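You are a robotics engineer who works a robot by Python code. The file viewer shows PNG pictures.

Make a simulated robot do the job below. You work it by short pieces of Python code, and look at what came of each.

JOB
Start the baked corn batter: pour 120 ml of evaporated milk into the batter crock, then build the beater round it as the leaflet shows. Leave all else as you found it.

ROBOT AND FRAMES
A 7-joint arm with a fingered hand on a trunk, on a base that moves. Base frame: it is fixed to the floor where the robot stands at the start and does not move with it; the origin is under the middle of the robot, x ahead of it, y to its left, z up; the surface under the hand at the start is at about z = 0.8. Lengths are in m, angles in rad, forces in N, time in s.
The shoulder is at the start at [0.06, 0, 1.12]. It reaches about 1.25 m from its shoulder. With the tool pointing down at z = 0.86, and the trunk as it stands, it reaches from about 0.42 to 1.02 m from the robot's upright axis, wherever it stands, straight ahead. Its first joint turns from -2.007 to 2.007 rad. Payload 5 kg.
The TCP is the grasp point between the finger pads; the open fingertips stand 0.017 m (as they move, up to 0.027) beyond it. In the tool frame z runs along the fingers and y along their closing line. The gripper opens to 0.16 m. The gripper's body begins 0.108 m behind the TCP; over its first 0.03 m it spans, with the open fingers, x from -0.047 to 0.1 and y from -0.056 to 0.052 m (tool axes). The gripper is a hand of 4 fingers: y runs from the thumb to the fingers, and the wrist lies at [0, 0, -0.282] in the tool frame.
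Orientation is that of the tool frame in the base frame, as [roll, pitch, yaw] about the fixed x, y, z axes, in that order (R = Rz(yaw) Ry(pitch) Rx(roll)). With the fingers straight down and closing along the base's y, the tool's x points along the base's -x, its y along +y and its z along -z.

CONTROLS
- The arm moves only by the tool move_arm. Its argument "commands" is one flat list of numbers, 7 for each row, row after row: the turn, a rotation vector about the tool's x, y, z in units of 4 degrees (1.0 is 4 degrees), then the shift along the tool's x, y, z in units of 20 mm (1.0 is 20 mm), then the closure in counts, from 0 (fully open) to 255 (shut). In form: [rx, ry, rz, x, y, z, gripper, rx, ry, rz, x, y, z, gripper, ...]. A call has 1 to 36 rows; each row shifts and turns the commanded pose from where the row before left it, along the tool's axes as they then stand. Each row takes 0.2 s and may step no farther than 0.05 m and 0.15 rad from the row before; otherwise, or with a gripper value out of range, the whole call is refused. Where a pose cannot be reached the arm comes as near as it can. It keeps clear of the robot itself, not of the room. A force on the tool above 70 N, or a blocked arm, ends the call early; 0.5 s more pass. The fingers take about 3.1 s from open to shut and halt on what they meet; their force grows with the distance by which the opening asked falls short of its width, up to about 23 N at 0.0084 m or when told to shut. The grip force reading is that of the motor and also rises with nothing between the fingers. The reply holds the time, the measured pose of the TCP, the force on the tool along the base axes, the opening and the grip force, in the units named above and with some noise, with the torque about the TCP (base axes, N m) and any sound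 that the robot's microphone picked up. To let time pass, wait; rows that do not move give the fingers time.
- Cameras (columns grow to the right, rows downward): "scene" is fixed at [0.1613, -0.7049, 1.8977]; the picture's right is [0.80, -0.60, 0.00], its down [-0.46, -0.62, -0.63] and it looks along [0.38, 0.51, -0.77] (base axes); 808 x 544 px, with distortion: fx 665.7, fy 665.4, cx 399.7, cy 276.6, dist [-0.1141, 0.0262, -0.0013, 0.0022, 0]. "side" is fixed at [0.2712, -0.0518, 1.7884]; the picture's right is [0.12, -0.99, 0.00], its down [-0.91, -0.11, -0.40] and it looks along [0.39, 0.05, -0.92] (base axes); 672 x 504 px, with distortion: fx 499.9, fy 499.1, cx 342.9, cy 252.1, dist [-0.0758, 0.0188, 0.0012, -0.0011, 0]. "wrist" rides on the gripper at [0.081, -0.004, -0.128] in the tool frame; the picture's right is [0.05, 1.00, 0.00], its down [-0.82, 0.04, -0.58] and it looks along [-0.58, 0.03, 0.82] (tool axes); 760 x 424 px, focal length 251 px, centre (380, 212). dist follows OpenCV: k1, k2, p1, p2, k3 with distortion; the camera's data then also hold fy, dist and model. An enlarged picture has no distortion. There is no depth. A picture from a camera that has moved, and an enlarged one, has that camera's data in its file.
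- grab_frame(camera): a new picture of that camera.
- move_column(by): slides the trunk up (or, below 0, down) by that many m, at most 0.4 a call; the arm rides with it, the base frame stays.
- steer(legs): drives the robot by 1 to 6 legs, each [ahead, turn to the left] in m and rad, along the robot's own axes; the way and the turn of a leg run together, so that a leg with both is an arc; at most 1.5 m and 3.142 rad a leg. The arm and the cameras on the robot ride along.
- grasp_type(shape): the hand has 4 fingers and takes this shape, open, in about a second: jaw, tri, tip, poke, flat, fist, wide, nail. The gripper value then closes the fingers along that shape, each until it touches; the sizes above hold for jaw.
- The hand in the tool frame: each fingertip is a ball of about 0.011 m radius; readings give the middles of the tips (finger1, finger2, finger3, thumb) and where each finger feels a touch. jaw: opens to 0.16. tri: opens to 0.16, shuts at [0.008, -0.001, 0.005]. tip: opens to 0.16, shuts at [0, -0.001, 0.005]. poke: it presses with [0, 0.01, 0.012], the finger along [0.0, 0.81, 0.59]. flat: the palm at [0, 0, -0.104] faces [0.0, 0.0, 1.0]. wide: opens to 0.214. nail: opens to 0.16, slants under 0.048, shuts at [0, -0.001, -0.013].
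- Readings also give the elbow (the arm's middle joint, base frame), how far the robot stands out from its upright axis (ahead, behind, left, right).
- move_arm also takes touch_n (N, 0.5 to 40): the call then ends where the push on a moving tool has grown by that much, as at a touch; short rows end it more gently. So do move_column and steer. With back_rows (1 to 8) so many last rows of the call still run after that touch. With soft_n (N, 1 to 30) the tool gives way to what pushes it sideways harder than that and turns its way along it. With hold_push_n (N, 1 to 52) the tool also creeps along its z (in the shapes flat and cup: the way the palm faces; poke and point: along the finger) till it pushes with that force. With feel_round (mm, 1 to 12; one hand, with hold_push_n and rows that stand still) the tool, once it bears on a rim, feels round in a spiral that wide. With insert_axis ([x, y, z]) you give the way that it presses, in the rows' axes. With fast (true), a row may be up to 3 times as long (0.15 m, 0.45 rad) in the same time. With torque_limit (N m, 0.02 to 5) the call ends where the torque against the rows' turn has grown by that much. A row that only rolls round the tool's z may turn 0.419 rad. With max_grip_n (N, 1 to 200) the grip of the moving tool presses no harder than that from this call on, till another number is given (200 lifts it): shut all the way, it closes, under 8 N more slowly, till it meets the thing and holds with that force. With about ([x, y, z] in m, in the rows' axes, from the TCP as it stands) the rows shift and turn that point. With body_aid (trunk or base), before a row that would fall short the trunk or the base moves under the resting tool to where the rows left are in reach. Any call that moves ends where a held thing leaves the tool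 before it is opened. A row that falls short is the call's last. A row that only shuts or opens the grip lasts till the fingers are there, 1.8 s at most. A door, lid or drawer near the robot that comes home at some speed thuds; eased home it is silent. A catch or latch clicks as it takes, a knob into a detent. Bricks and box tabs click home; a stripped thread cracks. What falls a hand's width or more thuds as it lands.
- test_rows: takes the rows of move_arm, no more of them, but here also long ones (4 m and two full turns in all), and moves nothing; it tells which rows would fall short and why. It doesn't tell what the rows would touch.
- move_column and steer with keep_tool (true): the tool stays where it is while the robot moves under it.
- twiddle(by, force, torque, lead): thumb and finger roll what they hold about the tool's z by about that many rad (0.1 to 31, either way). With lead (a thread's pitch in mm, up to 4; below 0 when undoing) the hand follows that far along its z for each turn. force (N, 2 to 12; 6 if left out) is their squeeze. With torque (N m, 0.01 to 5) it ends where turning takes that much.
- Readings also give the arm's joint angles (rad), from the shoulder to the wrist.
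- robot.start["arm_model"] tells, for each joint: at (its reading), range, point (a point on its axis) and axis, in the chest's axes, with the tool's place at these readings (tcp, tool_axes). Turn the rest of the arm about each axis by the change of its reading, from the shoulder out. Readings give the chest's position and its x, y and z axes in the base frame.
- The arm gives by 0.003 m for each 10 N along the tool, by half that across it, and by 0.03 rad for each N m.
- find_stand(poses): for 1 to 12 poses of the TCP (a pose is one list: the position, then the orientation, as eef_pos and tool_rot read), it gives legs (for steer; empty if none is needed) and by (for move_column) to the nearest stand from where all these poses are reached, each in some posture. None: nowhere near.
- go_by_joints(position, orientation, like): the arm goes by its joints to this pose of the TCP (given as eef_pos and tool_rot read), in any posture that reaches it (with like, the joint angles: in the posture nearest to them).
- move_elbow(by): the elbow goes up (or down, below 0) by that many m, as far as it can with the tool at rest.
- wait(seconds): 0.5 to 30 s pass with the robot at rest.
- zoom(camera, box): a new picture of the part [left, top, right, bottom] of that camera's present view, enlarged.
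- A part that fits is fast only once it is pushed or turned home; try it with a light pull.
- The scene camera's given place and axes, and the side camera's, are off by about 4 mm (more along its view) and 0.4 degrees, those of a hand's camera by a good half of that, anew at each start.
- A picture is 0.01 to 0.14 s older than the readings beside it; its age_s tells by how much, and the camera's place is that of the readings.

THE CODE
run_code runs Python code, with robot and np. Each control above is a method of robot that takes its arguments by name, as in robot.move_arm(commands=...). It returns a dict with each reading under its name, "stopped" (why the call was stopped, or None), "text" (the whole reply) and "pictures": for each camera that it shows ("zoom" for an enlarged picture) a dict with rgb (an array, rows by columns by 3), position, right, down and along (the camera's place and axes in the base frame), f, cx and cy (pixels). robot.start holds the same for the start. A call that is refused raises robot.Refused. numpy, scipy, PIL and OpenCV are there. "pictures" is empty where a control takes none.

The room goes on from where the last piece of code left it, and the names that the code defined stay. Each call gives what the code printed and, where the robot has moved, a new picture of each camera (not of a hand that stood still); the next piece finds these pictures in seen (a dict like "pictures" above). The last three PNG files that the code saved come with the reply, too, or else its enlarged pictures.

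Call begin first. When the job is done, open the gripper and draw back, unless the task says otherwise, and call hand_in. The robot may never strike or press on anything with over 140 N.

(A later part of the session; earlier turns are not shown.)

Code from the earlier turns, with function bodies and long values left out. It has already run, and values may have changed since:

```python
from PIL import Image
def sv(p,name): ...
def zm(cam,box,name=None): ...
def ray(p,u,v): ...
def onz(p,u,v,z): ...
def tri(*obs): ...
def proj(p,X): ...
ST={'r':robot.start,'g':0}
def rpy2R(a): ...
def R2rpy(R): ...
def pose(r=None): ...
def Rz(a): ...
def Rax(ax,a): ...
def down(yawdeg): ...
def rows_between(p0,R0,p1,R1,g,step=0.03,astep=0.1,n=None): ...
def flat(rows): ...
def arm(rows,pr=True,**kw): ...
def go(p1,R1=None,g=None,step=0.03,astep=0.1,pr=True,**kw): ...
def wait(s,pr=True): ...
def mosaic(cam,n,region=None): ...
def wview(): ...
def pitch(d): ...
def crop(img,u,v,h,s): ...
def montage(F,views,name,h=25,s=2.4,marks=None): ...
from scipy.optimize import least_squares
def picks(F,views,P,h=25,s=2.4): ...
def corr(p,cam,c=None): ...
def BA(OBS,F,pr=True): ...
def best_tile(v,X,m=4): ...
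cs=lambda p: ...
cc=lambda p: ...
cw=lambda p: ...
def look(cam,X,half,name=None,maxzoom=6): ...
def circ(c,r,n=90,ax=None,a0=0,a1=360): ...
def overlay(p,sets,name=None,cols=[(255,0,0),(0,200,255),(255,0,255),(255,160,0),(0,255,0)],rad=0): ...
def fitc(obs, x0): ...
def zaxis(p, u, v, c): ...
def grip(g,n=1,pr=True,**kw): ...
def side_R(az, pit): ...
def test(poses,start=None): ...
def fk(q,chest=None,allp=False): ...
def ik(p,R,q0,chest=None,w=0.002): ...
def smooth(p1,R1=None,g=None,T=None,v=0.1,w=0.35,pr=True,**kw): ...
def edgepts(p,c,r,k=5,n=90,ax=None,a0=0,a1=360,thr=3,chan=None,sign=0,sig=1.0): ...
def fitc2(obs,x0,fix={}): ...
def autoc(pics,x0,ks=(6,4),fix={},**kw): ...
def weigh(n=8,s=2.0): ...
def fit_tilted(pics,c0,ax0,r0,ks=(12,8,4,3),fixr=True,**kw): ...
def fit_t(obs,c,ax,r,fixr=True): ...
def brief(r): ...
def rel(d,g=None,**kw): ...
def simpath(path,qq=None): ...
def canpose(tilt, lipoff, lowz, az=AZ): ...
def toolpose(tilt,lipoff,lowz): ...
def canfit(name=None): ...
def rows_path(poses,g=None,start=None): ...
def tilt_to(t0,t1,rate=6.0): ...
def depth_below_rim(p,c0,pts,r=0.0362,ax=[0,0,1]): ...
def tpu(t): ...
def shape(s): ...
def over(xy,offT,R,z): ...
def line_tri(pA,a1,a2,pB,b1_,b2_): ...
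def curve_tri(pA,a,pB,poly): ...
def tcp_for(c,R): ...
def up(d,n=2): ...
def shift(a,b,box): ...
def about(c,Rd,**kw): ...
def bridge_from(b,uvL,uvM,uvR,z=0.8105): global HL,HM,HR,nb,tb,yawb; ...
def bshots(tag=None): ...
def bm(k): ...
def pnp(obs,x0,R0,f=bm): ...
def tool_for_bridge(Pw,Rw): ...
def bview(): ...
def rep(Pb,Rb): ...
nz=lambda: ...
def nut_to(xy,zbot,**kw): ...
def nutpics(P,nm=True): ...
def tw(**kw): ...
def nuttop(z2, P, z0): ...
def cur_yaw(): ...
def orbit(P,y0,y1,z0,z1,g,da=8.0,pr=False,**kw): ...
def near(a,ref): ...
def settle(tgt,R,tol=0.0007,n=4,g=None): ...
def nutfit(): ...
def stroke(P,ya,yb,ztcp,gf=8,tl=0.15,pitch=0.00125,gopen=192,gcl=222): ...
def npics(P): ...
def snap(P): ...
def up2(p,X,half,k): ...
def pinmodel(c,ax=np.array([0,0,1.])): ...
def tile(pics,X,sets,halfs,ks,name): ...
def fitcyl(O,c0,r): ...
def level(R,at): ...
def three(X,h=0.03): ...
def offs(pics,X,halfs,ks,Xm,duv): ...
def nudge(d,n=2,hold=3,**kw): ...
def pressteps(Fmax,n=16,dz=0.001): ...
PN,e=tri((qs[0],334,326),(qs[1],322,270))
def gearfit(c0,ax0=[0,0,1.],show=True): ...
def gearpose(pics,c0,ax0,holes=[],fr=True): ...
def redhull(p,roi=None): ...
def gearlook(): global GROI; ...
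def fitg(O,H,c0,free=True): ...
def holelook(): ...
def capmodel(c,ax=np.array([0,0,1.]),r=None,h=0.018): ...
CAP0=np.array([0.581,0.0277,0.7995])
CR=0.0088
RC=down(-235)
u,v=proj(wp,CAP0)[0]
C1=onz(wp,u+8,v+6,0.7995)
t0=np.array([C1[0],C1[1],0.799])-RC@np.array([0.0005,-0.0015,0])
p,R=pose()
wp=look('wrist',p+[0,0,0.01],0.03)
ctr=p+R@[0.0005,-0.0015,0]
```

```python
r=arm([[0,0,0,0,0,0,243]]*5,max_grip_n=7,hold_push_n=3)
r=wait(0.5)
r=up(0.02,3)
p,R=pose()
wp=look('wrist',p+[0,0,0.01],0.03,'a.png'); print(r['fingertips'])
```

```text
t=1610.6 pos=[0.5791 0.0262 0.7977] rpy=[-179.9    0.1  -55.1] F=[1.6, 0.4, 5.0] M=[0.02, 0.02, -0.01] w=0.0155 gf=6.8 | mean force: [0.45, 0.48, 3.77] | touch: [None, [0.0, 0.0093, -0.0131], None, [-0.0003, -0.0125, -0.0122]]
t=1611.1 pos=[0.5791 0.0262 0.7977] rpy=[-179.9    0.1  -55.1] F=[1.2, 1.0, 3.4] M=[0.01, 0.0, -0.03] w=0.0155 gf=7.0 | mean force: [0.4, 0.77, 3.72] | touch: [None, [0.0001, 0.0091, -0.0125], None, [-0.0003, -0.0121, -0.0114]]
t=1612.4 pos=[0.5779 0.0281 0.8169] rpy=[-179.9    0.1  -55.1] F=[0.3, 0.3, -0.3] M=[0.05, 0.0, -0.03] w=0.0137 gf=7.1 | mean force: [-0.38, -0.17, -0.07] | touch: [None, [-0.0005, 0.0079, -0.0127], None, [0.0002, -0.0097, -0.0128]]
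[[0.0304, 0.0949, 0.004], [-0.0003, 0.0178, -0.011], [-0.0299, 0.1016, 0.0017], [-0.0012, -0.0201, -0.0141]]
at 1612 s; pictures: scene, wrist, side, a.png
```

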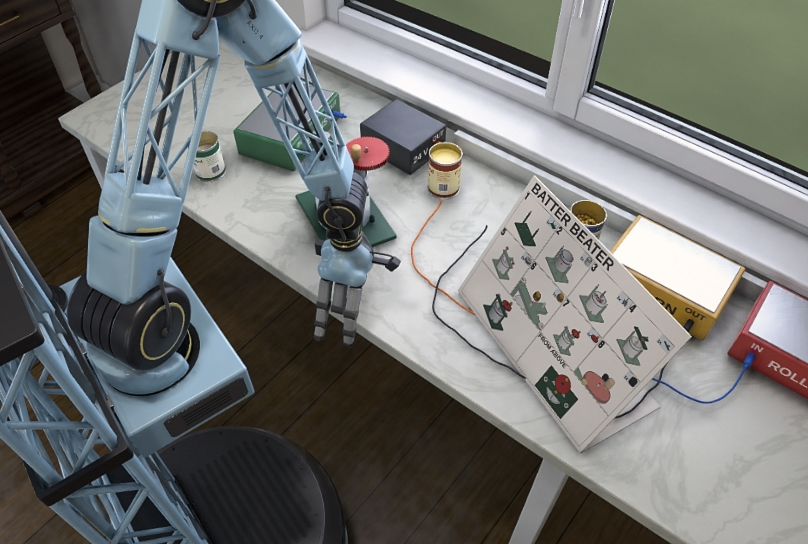

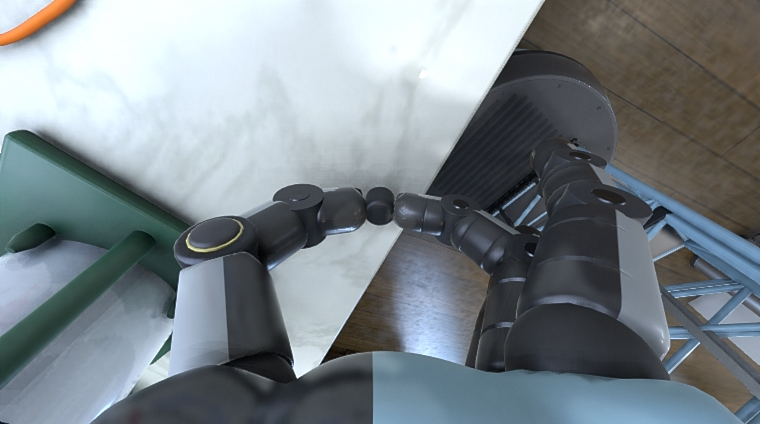

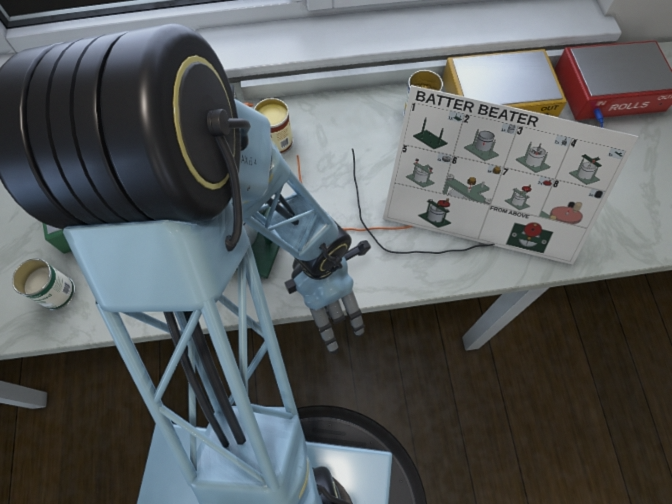

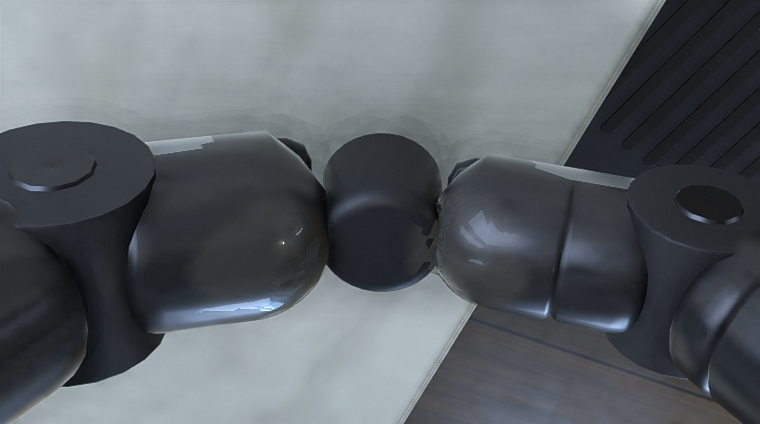

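```python
p,R=pose()
smooth(np.array([p[0]+0.01,p[1],1.05]),RC,v=0.1)
RC2=down(-150)
smooth([PN[0],PN[1],1.05],RC2,v=0.1,w=0.5)
go([PN[0],PN[1],1.005],RC2,step=0.006,touch_n=2); wait(0.6,False)
p,R=pose(); X=p+[0,0,-0.003]
wp,zp,dp=three(X,0.03)
qs=[up2(q,X,h,k) for q,h,k in zip([wp,zp,dp],[150,60,75],[2,5,4])]
Image.fromarray(np.hstack([q['rgb'][:600] for q in qs])).save('a.png'); sv(zp,'b.png')
```

```text
t=1616.6 pos=[0.588  0.0286 1.0503] rpy=[-179.8   -0.1  -54.5] F=[0.9, 0.7, -0.5] M=[0.0, 0.0, 0.02] w=0.0135 gf=7.3 | touch: [None, [0.0004, 0.0082, -0.0114], None, [0.0001, -0.0104, -0.0135]]
t=1621.9 pos=[0.7679 0.2369 1.0493] rpy=[180.    0.1  29.9] F=[0.2, 0.1, 0.3] M=[0.01, -0.01, -0.03] w=0.0143 gf=7.0 | touch: [None, [0.0001, 0.0083, -0.0127], None, [-0.0004, -0.009, -0.0137]]
t=1624.4 pos=[0.7694 0.2366 1.0048] rpy=[180.    0.1  29.9] F=[-0.7, -1.0, -0.1] M=[0.02, -0.01, 0.02] w=0.0143 gf=7.0 | touch: [None, [0.0004, 0.0075, -0.0138], None, [0.0002, -0.009, -0.0141]]
at 1625 s; pictures: scene, wrist, side, a.png, b.png
```

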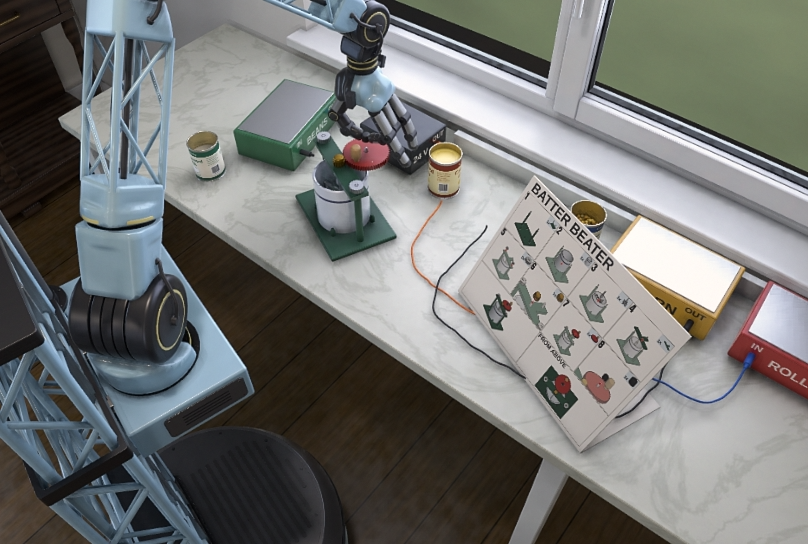

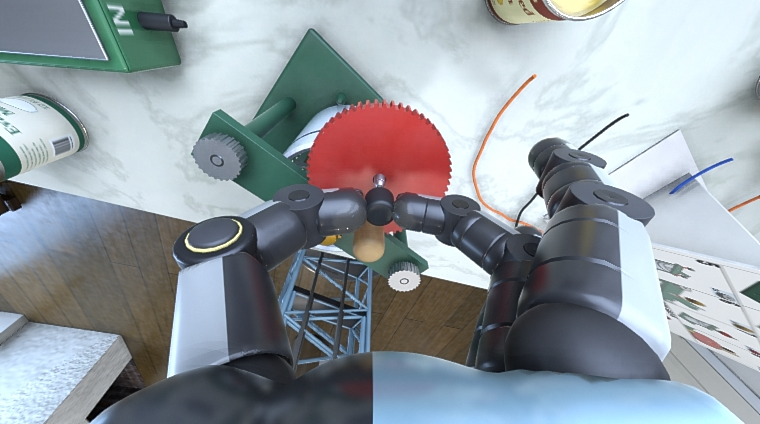

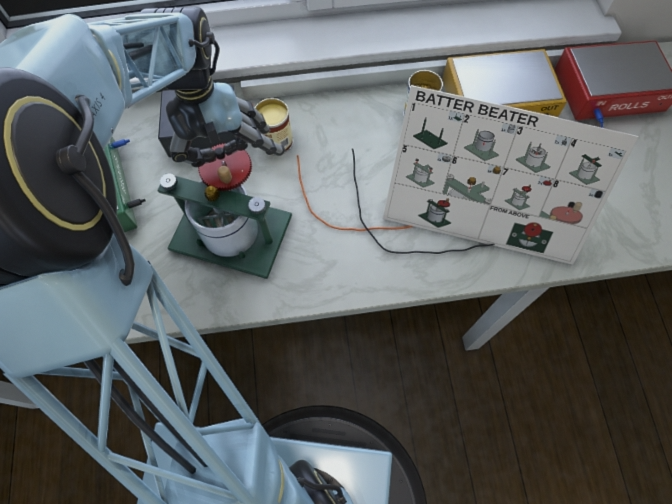

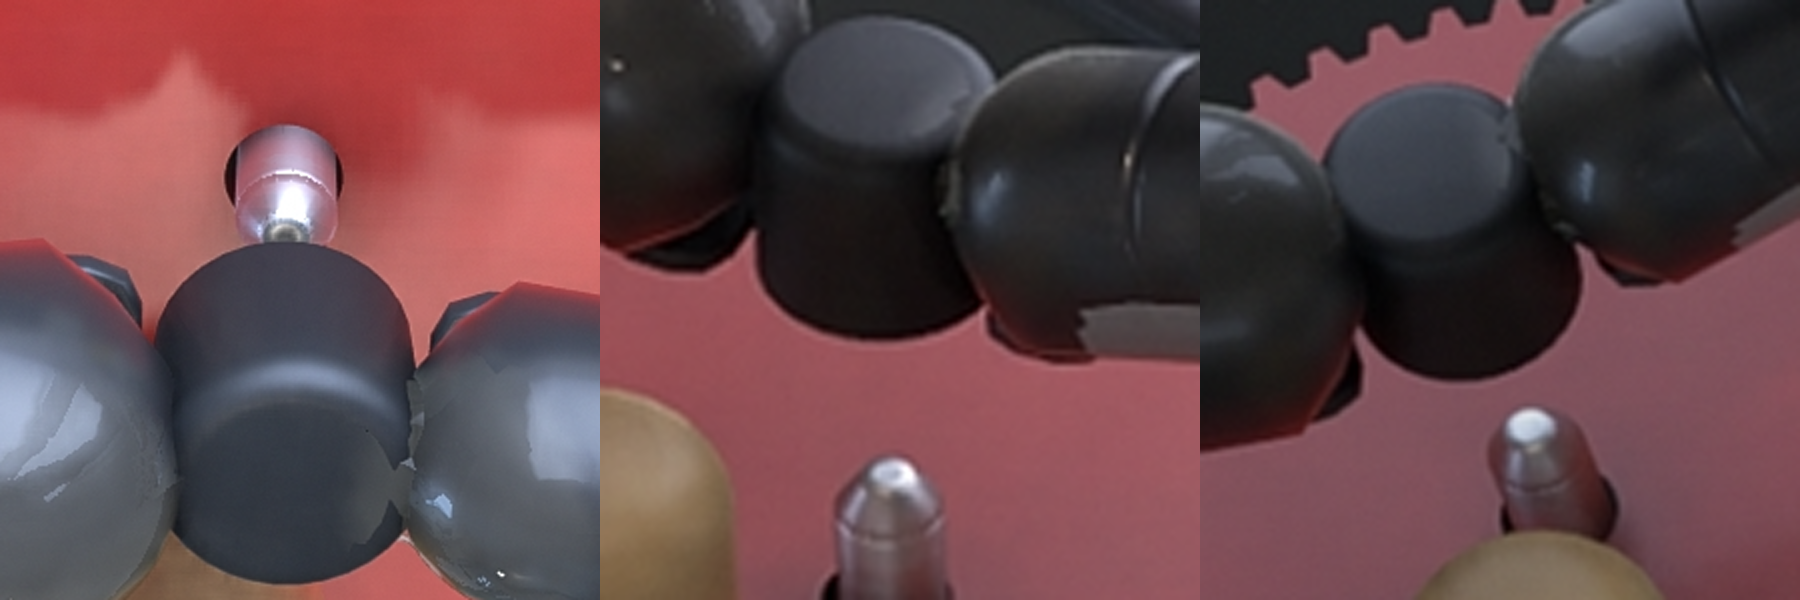

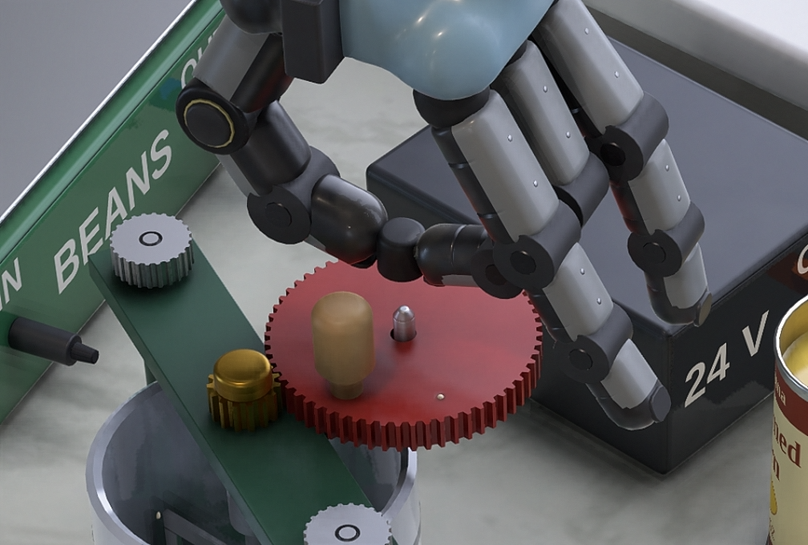

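```python
PN2,e=tri((qs[0],286,237),(qs[1],291,471),(qs[2],331,426)); print('pin',PN2,e,PN)
Bt=[(qs[0],[(284,241),(230,252),(185,285),(160,330),(340,253),(385,288),(409,335)]),(qs[1],[(285,340),(230,333),(180,305),(158,265),(335,334),(375,315)]),(qs[2],[(262,380),(210,368),(175,340),(315,368),(360,332),(380,280)])]
Tp=[(qs[0],[(293,584),(230,572),(190,545),(355,572),(395,540)]),(qs[1],[(280,16),(220,27),(180,58),(340,27),(380,55)]),(qs[2],[(245,84),(190,97),(150,128),(295,98)])]
def fitcap(Bt,Tp,c0):
    def res(x):
        a=np.array([x[3],x[4],1]); a/=np.linalg.norm(a); out=[]
        for q,pts in Bt:
            for u,v in pts:
                o,d=ray(q,u,v); P=o+d*((x[:3]-o)@a)/(d@a); out.append(np.linalg.norm(P-x[:3])-CR)
        C=circ(x[:3]+a*x[5],CR-0.002,720,a)
        for q,pts in Tp:
            for u,v in pts:
                o,d=ray(q,u,v); w=C-o; out.append(np.linalg.norm(w-np.outer(w@d,d),axis=1).min()-0.002)
        return np.array(out)
    s=least_squares(res,list(c0)+[0,0,0.0145],x_scale=[.001]*3+[.03]*2+[.001],diff_step=None); return s.x,round(np.sqrt((s.fun**2).mean()),5)
x,e=fitcap(Bt,Tp,p+[0,0,0.001]); print(x,e)
a=np.array([x[3],x[4],1]); a/=np.linalg.norm(a)
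CT=R.T@(x[:3]-p); CA=R.T@a; print(CT,CA)
Image.fromarray(np.hstack([overlay(q,capmodel(x[:3],a,h=0.0165),rad=1)[:600] for q in qs])).save('a.png')
```

```text
pin [0.7668 0.2363 0.9884] [0.0002, 0.0003, 0.0004] [0.7679 0.2373 0.987 ]
[ 0.7678  0.2375  1.0067 -0.01   -0.102   0.0137] 0.00024
[-0.0009 -0.0015 -0.0019] [-0.0612  0.0836 -0.9946]
at 1625 s; pictures: a.png
```

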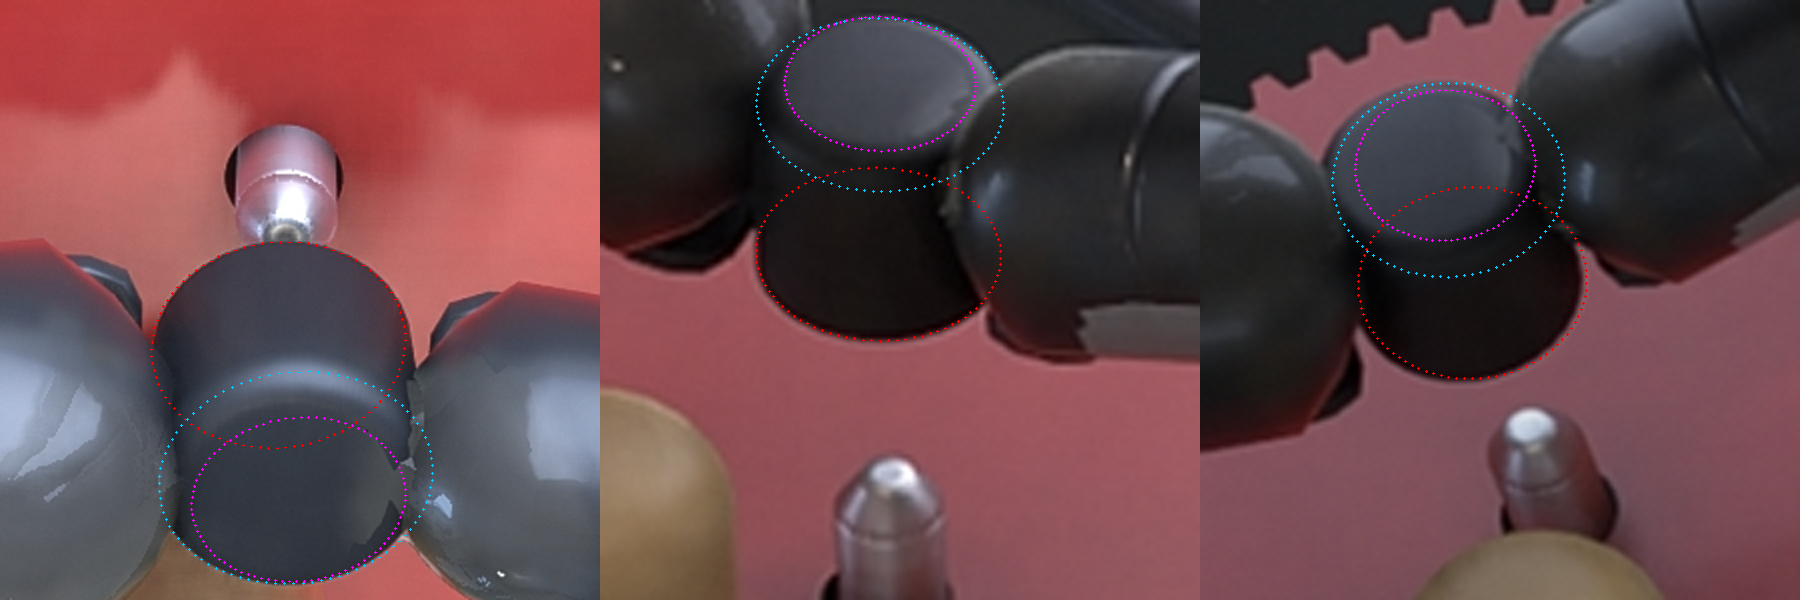

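```python
CAe=CA*0.8+np.array([0,0,-1])*0.2; CAe/=np.linalg.norm(CAe)
RC3=level(R,CAe)
tgt=PN2+[0,0,0.003]-RC3@CT
go(tgt+[0,0,0.008],RC3,step=0.004,astep=0.03,pr=False); wait(0.5,False)
go(tgt,RC3,step=0.002,touch_n=2); wait(0.6,False)
def caplook(zb=None):
    p,R=pose(); c=p+R@CT; X=np.array([PN2[0],PN2[1],c[2]+0.002])
    wp,zp,dp=three(X,0.03)
    qs=[up2(q,X,h,k) for q,h,k in zip([wp,zp,dp],[150,60,75],[2,5,4])]
    print('kin bottom - pin',((c-PN2)*1000).round(1))
    c2=np.array([PN2[0],PN2[1],c[2] if zb is None else zb])
    Image.fromarray(np.hstack([overlay(q,capmodel(c2,h=0.016)+[circ([PN2[0],PN2[1],0.975],0.0047,40)],rad=0)[:600] for q in qs])).save('a.png')
    return qs,c2
qs,c2=caplook()
```

```text
t=1628.0 pos=[0.7684 0.2341 0.9911] rpy=[176.2   2.9  29.8] F=[-0.2, -0.3, 0.3] M=[-0.01, 0.0, -0.03] w=0.0142 gf=6.9 | touch: [None, [0.0002, 0.0081, -0.0123], None, [0.0001, -0.0097, -0.014]]
kin bottom - pin [-0.1 -1.3  4.6]
at 1629 s; pictures: scene, wrist, side, a.png
```

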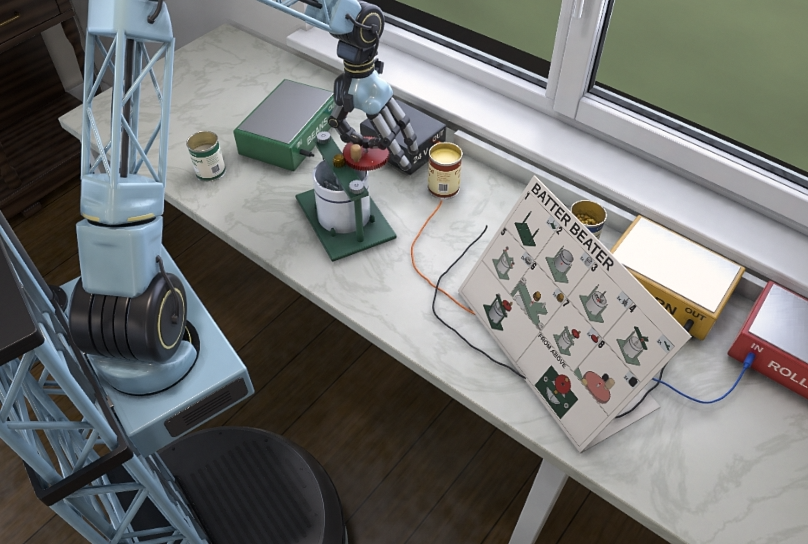

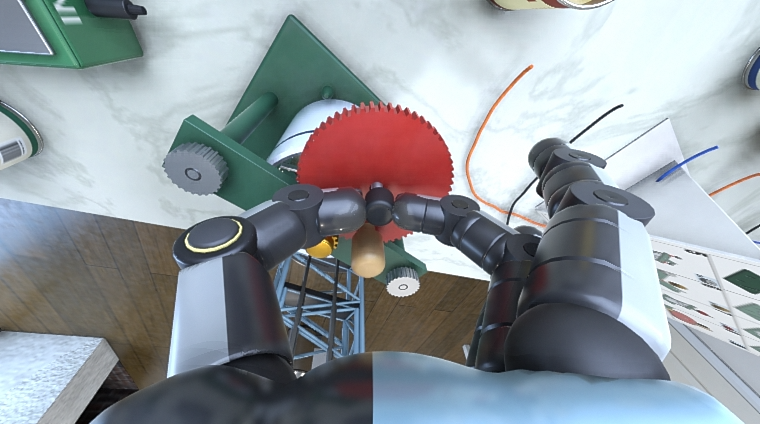

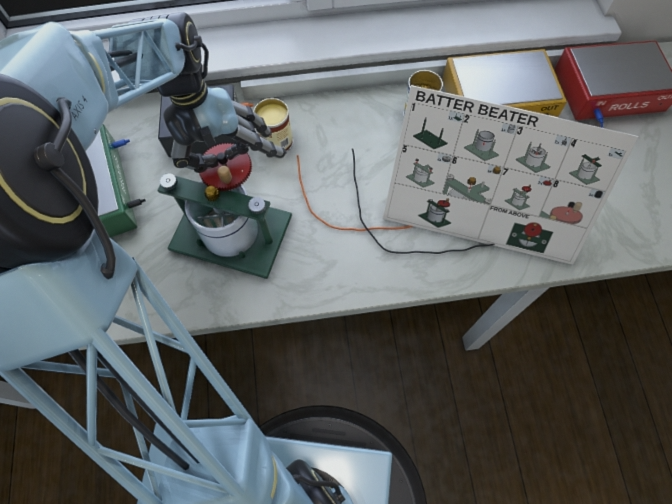

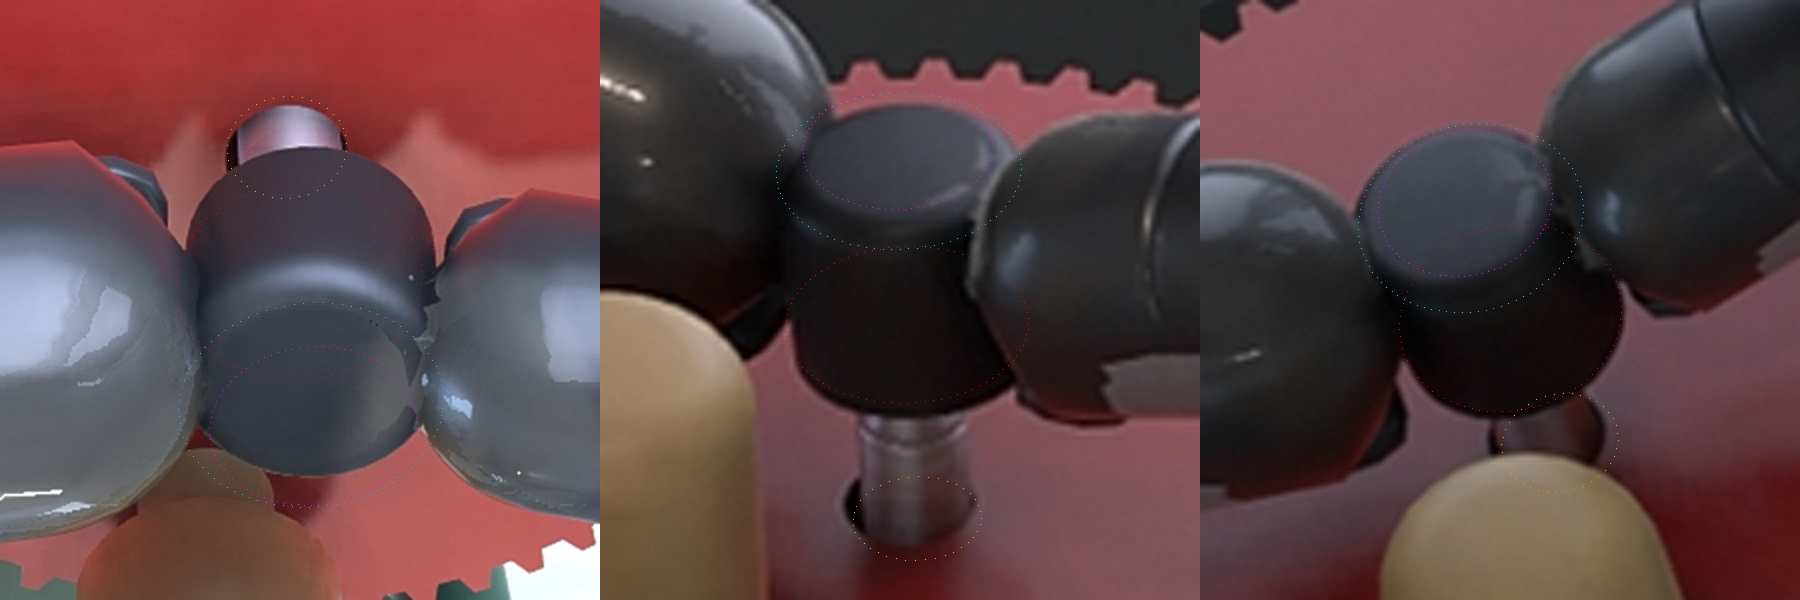

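```python
def offs2(qs,Xm,duv):
    A=[];b=[]
    for q2,d in zip(qs,duv):
        if d is None: continue
        u0=proj(q2,Xm)[0]; J=np.stack([(proj(q2,Xm+e*0.001)[0]-u0) for e in np.eye(3)],1); s=np.linalg.norm(J)
        A.append(J/s); b.append(np.array(d)/s)
    A=np.vstack(A); b=np.concatenate(b); x=np.linalg.lstsq(A,b,rcond=None)[0]; return x*0.001,(A@x-b).round(2)
d,e=offs2(qs,c2,[(5,-32),(3,11),(-2,3)]); print(d,e)
print(offs2(qs,c2,[None,(3,11),(-2,3)]))
```

```text
[ 0.001   0.0007 -0.002 ] [-0.34  0.08  0.23  0.02  0.11 -0.04]
(array([ 0.0007,  0.0007, -0.0018]), array([ 0.04, -0.03, -0.01,  0.05]))
at 1629 s; pictures: none, as the robot has not moved
```

```python
r=nudge([-0.0005,-0.0005,-0.004],n=4,hold=0,touch_n=2.5)
if not r['stopped']: r=nudge([0,0,-0.008],n=8,hold=2,touch_n=3)
r=wait(0.6)
qs,c2=caplook()
```

```text
t=1629.7 pos=[0.7682 0.2358 0.9866] rpy=[176.2   2.9  29.8] F=[-0.3, 0.2, -0.3] M=[-0.03, 0.01, 0.02] w=0.0142 gf=6.9 | touch: [None, [-0.0003, 0.0081, -0.0128], None, [0.0005, -0.0095, -0.0132]]
t=1632.1 pos=[0.7678 0.2347 0.9791] rpy=[176.2   2.9  29.8] F=[-0.5, 0.3, -0.5] M=[0.0, 0.01, -0.01] w=0.0142 gf=7.5 | mean force: [-0.06, 0.36, 0.0] | touch: [None, [0.0004, 0.008, -0.0125], None, [-0.0007, -0.0103, -0.0138]]
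t=1632.7 pos=[0.7678 0.2347 0.9791] rpy=[176.2   2.9  29.8] F=[0.0, 0.5, -0.3] M=[-0.02, -0.01, -0.02] w=0.0143 gf=6.7 | mean force: [0.15, 0.26, -0.6] | touch: [None, [-0.0001, 0.0078, -0.0132], None, [0.0005, -0.01, -0.0147]]
kin bottom - pin [-0.6 -0.6 -7.4]
at 1633 s; pictures: scene, wrist, side, a.png
```

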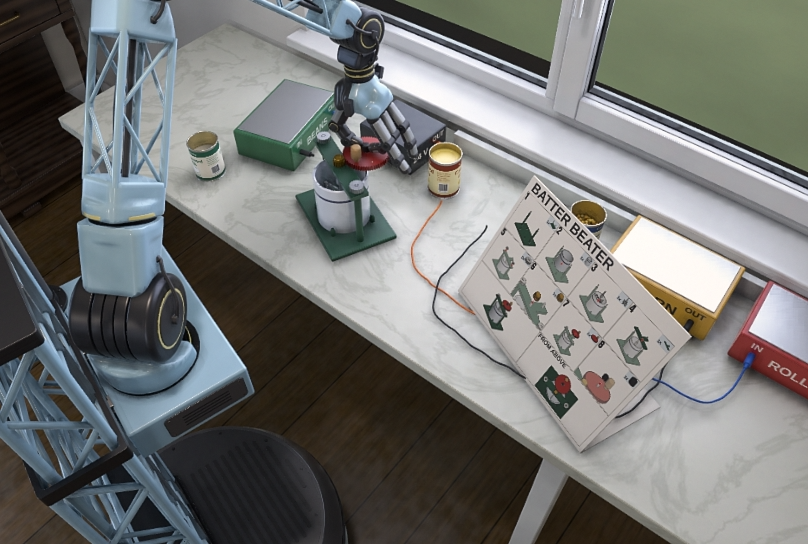

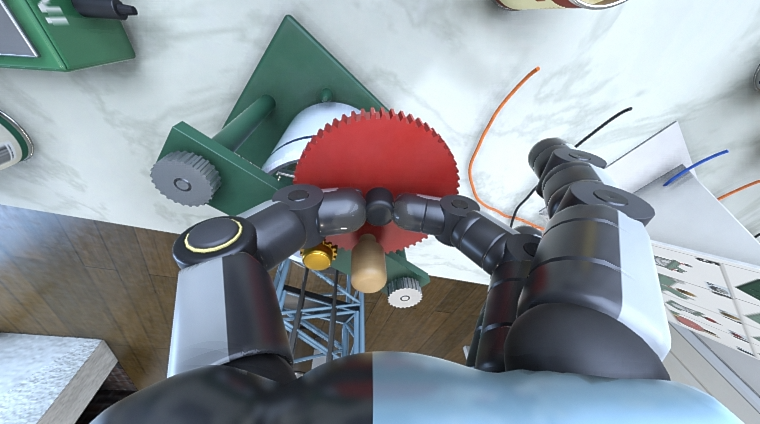

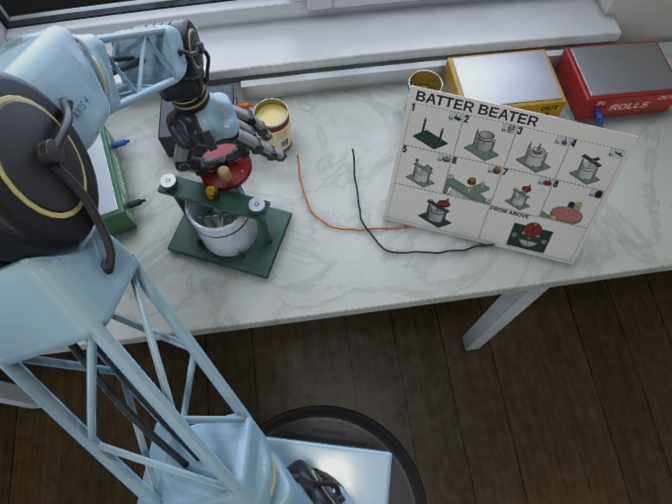

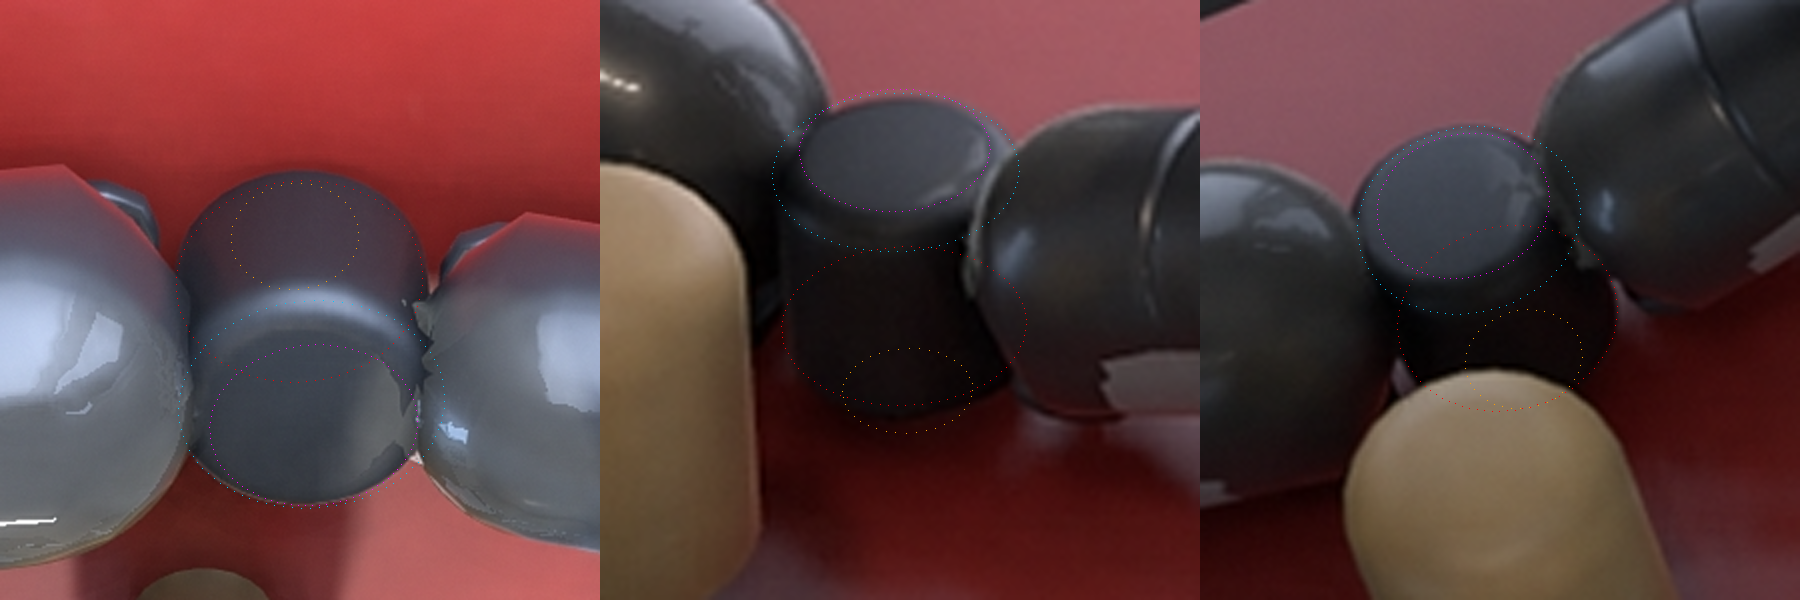

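```python
r=nudge([0,0,-0.002],n=3,hold=2,touch_n=2.5)
grip(215,3,True)
up(0.03,4); wait(0.5,False)
X=np.array([PN2[0],PN2[1],0.982])
wp,zp,dp=three(X,0.03)
def capview(zb):
    X=np.array([PN2[0],PN2[1],0.982]); wp,zp,dp=three(X,0.03)
    qs=[up2(q,X,h,k) for q,h,k in zip([wp,zp,dp],[150,60,75],[2,5,4])]
    Image.fromarray(np.hstack([overlay(q,capmodel(np.array([PN2[0],PN2[1],zb]),h=0.016),rad=0)[:600] for q in qs])).save('a.png'); return qs
qs0=capview(0.977)
```

```text
t=1634.1 pos=[0.7687 0.2358 0.9764] rpy=[176.3   2.9  29.8] F=[-2.0, -0.9, -0.1] M=[-0.02, -0.01, -0.02] w=0.0144 gf=7.4 STOP:stopped in row 5: the force on the tool changed by as much as was asked; the commanded pose now lies on the ro | mean force: [-1.36, -0.4, 2.31] | touch: [None, [0.0002, 0.0081, -0.0129], None, [0.0004, -0.0108, -0.0123]]
t=1635.8 pos=[0.7688 0.236  0.9767] rpy=[176.3   2.9  29.8] F=[0.1, -0.6, 1.7] M=[0.04, 0.02, -0.02] w=0.0263 gf=0.0 | mean force: [-0.06, -0.33, 0.98] | touch: [None, None, None, [0.0013, -0.0267, -0.0022]]
t=1637.3 pos=[0.7685 0.2363 1.0065] rpy=[176.2   2.9  29.8] F=[-0.6, -0.4, 1.1] M=[-0.02, -0.03, 0.0] w=0.0251 gf=0.1 | mean force: [-0.08, -0.71, 0.4]
at 1638 s; pictures: scene, wrist, side, a.png
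```

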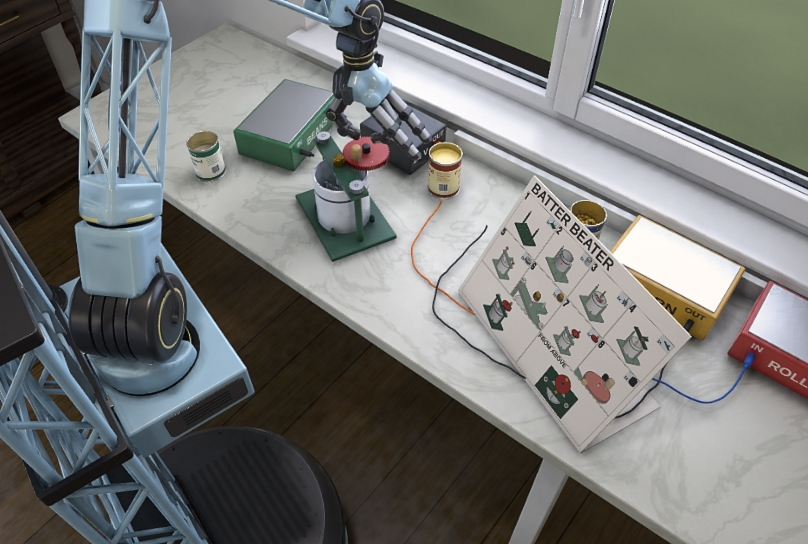

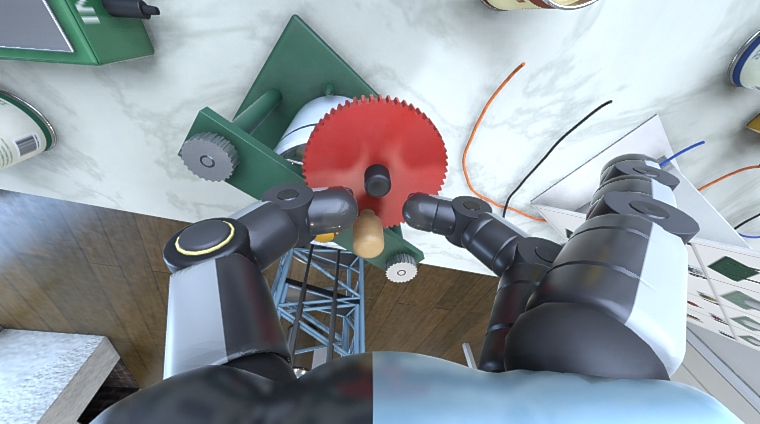

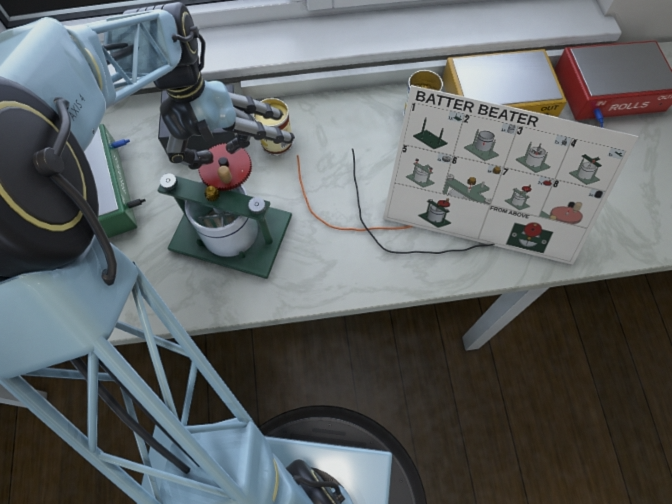

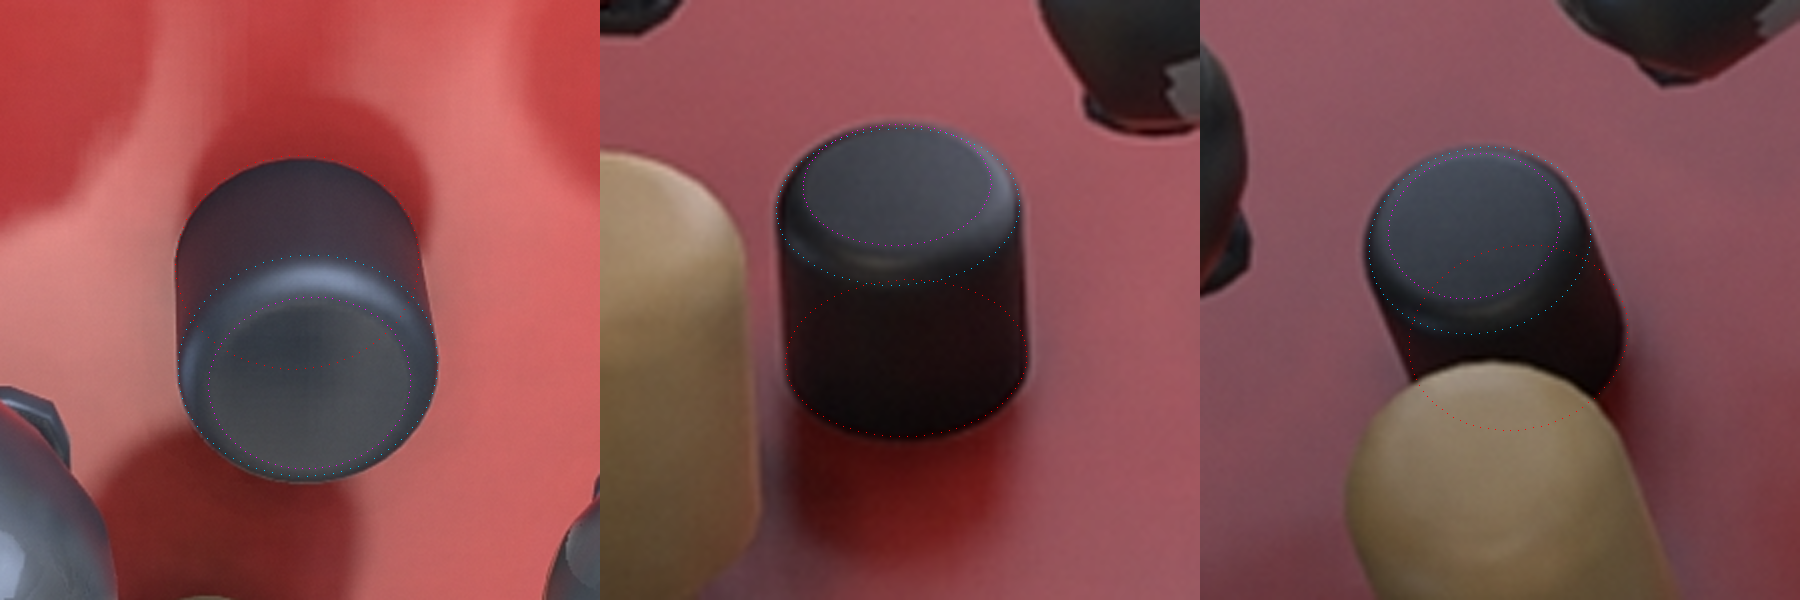

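```python
go(np.array([PN2[0],PN2[1],1.012])-RC2@[0,0.001,0],RC2,astep=0.04,pr=False)
r=grip(252,4,True,max_grip_n=15)
tgt=np.array([PN2[0]+0.0003,PN2[1]+0.0003,0.999])-RC2@[0,0.001,0]
go(tgt,RC2,step=0.004,touch_n=3,pr=False); wait(0.5,False); print(settle(tgt,RC2,0.001,2))
r=nudge([0,0,-0.012],n=10,hold=1,touch_n=2.5)
r=pressteps(12)
qs=capview(0.977)
```

```text
t=1641.2 pos=[0.7665 0.2358 1.0116] rpy=[179.9   0.2  30. ] F=[-0.5, -0.6, -0.6] M=[0.02, 0.01, 0.0] w=0.0000 gf=14.8 | mean force: [0.06, -0.02, -0.03]
[-0.0003  0.0001  0.0007]
t=1645.7 pos=[0.7652 0.237  0.9895] rpy=[-179.9   -0.2   29.9] F=[0.2, -0.2, 1.1] M=[-0.01, 0.02, 0.01] w=0.0000 gf=14.6 STOP:stopped in row 10: the force on the tool changed by as much as was asked; the commanded pose now lies on the r
[0.7652, 0.237, 0.9893] [0.11, -0.65, 3.08] -0.013 -0.0145 None []
[0.7653, 0.2369, 0.989] [-0.31, -0.93, 4.78] -0.013 -0.0145 None []
[0.7663, 0.2379, 0.9896] [-0.27, -0.6, 6.93] -0.013 -0.0145 None []
[0.7663, 0.2378, 0.9896] [-0.4, -0.78, 7.38] -0.013 -0.0145 None []
[0.7665, 0.2377, 0.9893] [-0.77, -0.7, 9.5] -0.013 -0.015 None [('heard', 'snap')]
[0.7664, 0.2388, 0.9893] [-0.72, -1.01, 11.75] -0.0141 -0.015 None []
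[0.7664, 0.2387, 0.989] [-0.74, -1.0, 14.23] -0.0141 -0.0157 None []
at 1652 s; pictures: scene, wrist, side, a.png
```

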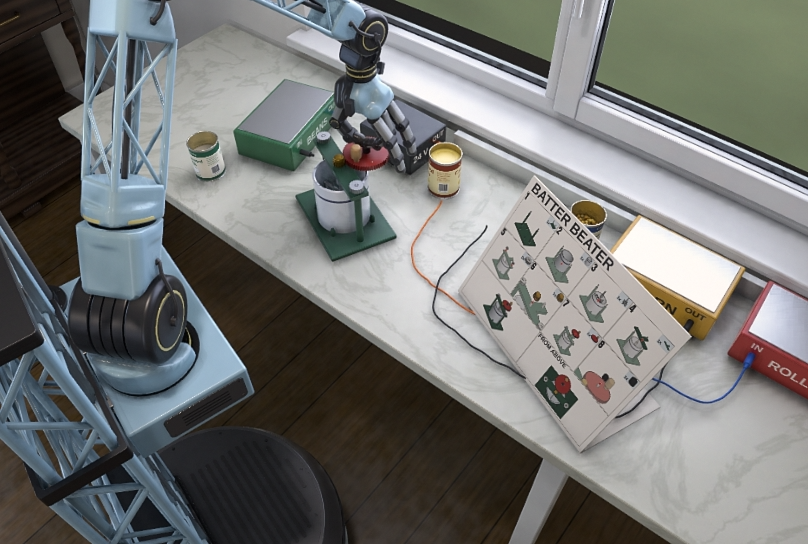

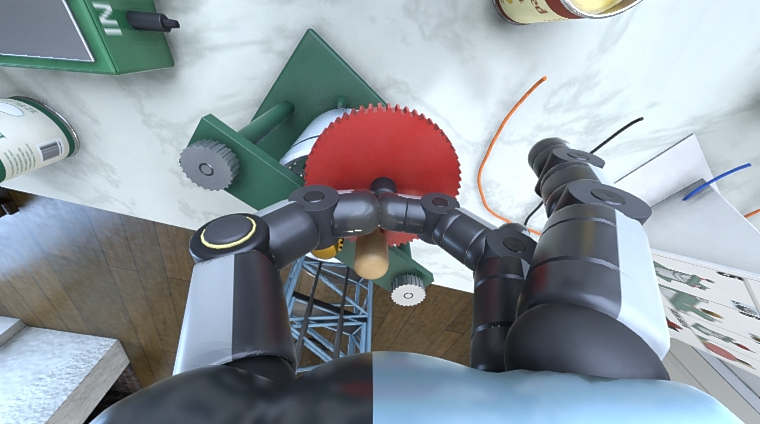

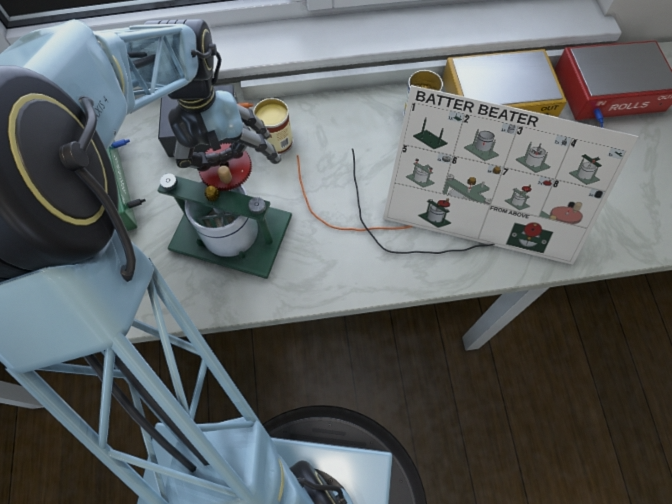

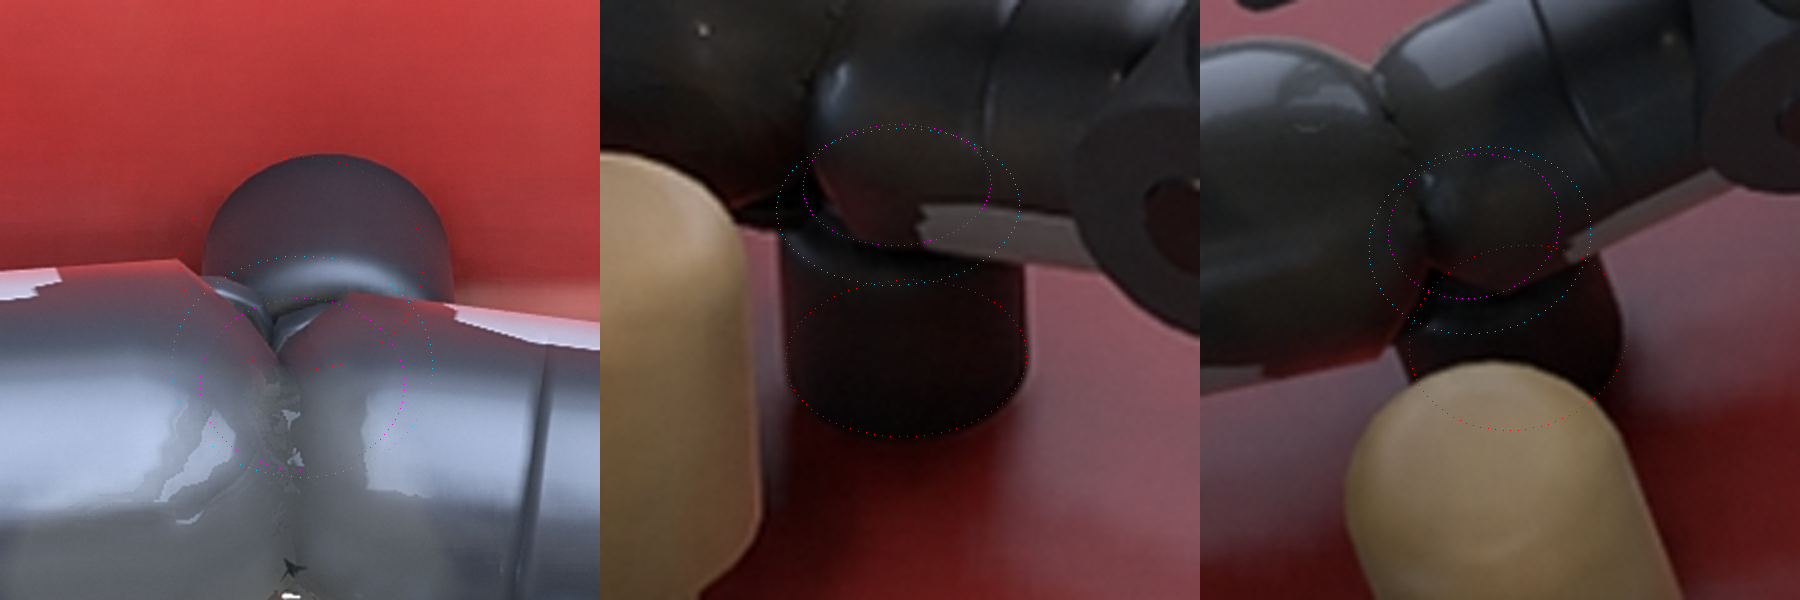

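```python
up(0.025,3)
grip(212,3,False)
tgt=np.array([PN2[0]+0.0003,PN2[1]+0.0003,0.9775])-RC2@[0.0,-0.0015,0]
go(tgt+[0,0,0.022],RC2,pr=False); wait(0.5,False); print(settle(tgt+[0,0,0.022],RC2,0.001,2))
go(tgt,RC2,step=0.003,touch_n=2.5); wait(0.5,False)
r=arm([[0,0,0,0,0,0,241]]*4,max_grip_n=5)
r=nudge([0,0,0.003],n=5,hold=3,touch_n=3)
r=wait(0.6)
qs=capview(0.977)
```

```text
t=1653.2 pos=[0.7673 0.2394 1.0082] rpy=[-179.9   -0.3   29.9] F=[-0.4, -0.4, -0.8] M=[-0.02, 0.02, 0.0] w=0.0000 gf=14.8 | mean force: [0.21, 0.25, 0.41]
[-0.0001  0.0007  0.0007]
t=1659.2 pos=[0.7664 0.2346 0.9779] rpy=[-179.9   -0.2   30.4] F=[0.6, -0.4, -1.1] M=[0.01, 0.01, -0.01] w=0.0269 gf=0.0
t=1661.7 pos=[0.7663 0.2344 0.978 ] rpy=[-179.9   -0.2   30.4] F=[0.5, 0.0, 0.4] M=[0.05, 0.0, 0.04] w=0.0141 gf=4.7 | mean force: [0.17, -0.69, 0.06] | touch: [None, [0.0004, 0.008, -0.0121], None, [0.0001, -0.0108, -0.0136]]
t=1663.5 pos=[0.7676 0.2357 0.9788] rpy=[-179.9   -0.2   30.4] F=[-0.3, -1.0, -1.3] M=[-0.01, -0.01, 0.03] w=0.0130 gf=5.2 STOP:stopped in row 6: the force on the tool changed by as much as was asked; the commanded pose now lies on the ro | touch: [None, [-0.001, 0.0083, -0.0114], None, [-0.0002, -0.0101, -0.0135]]
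t=1664.1 pos=[0.7676 0.2357 0.9788] rpy=[-179.9   -0.2   30.4] F=[-0.1, 0.2, -1.9] M=[0.01, -0.03, 0.03] w=0.0130 gf=5.0 | mean force: [0.48, -0.13, -0.79] | touch: [None, [0.0004, 0.0091, -0.0117], None, [-0.0008, -0.0092, -0.0131]]
at 1664 s; pictures: scene, wrist, side, a.png
```

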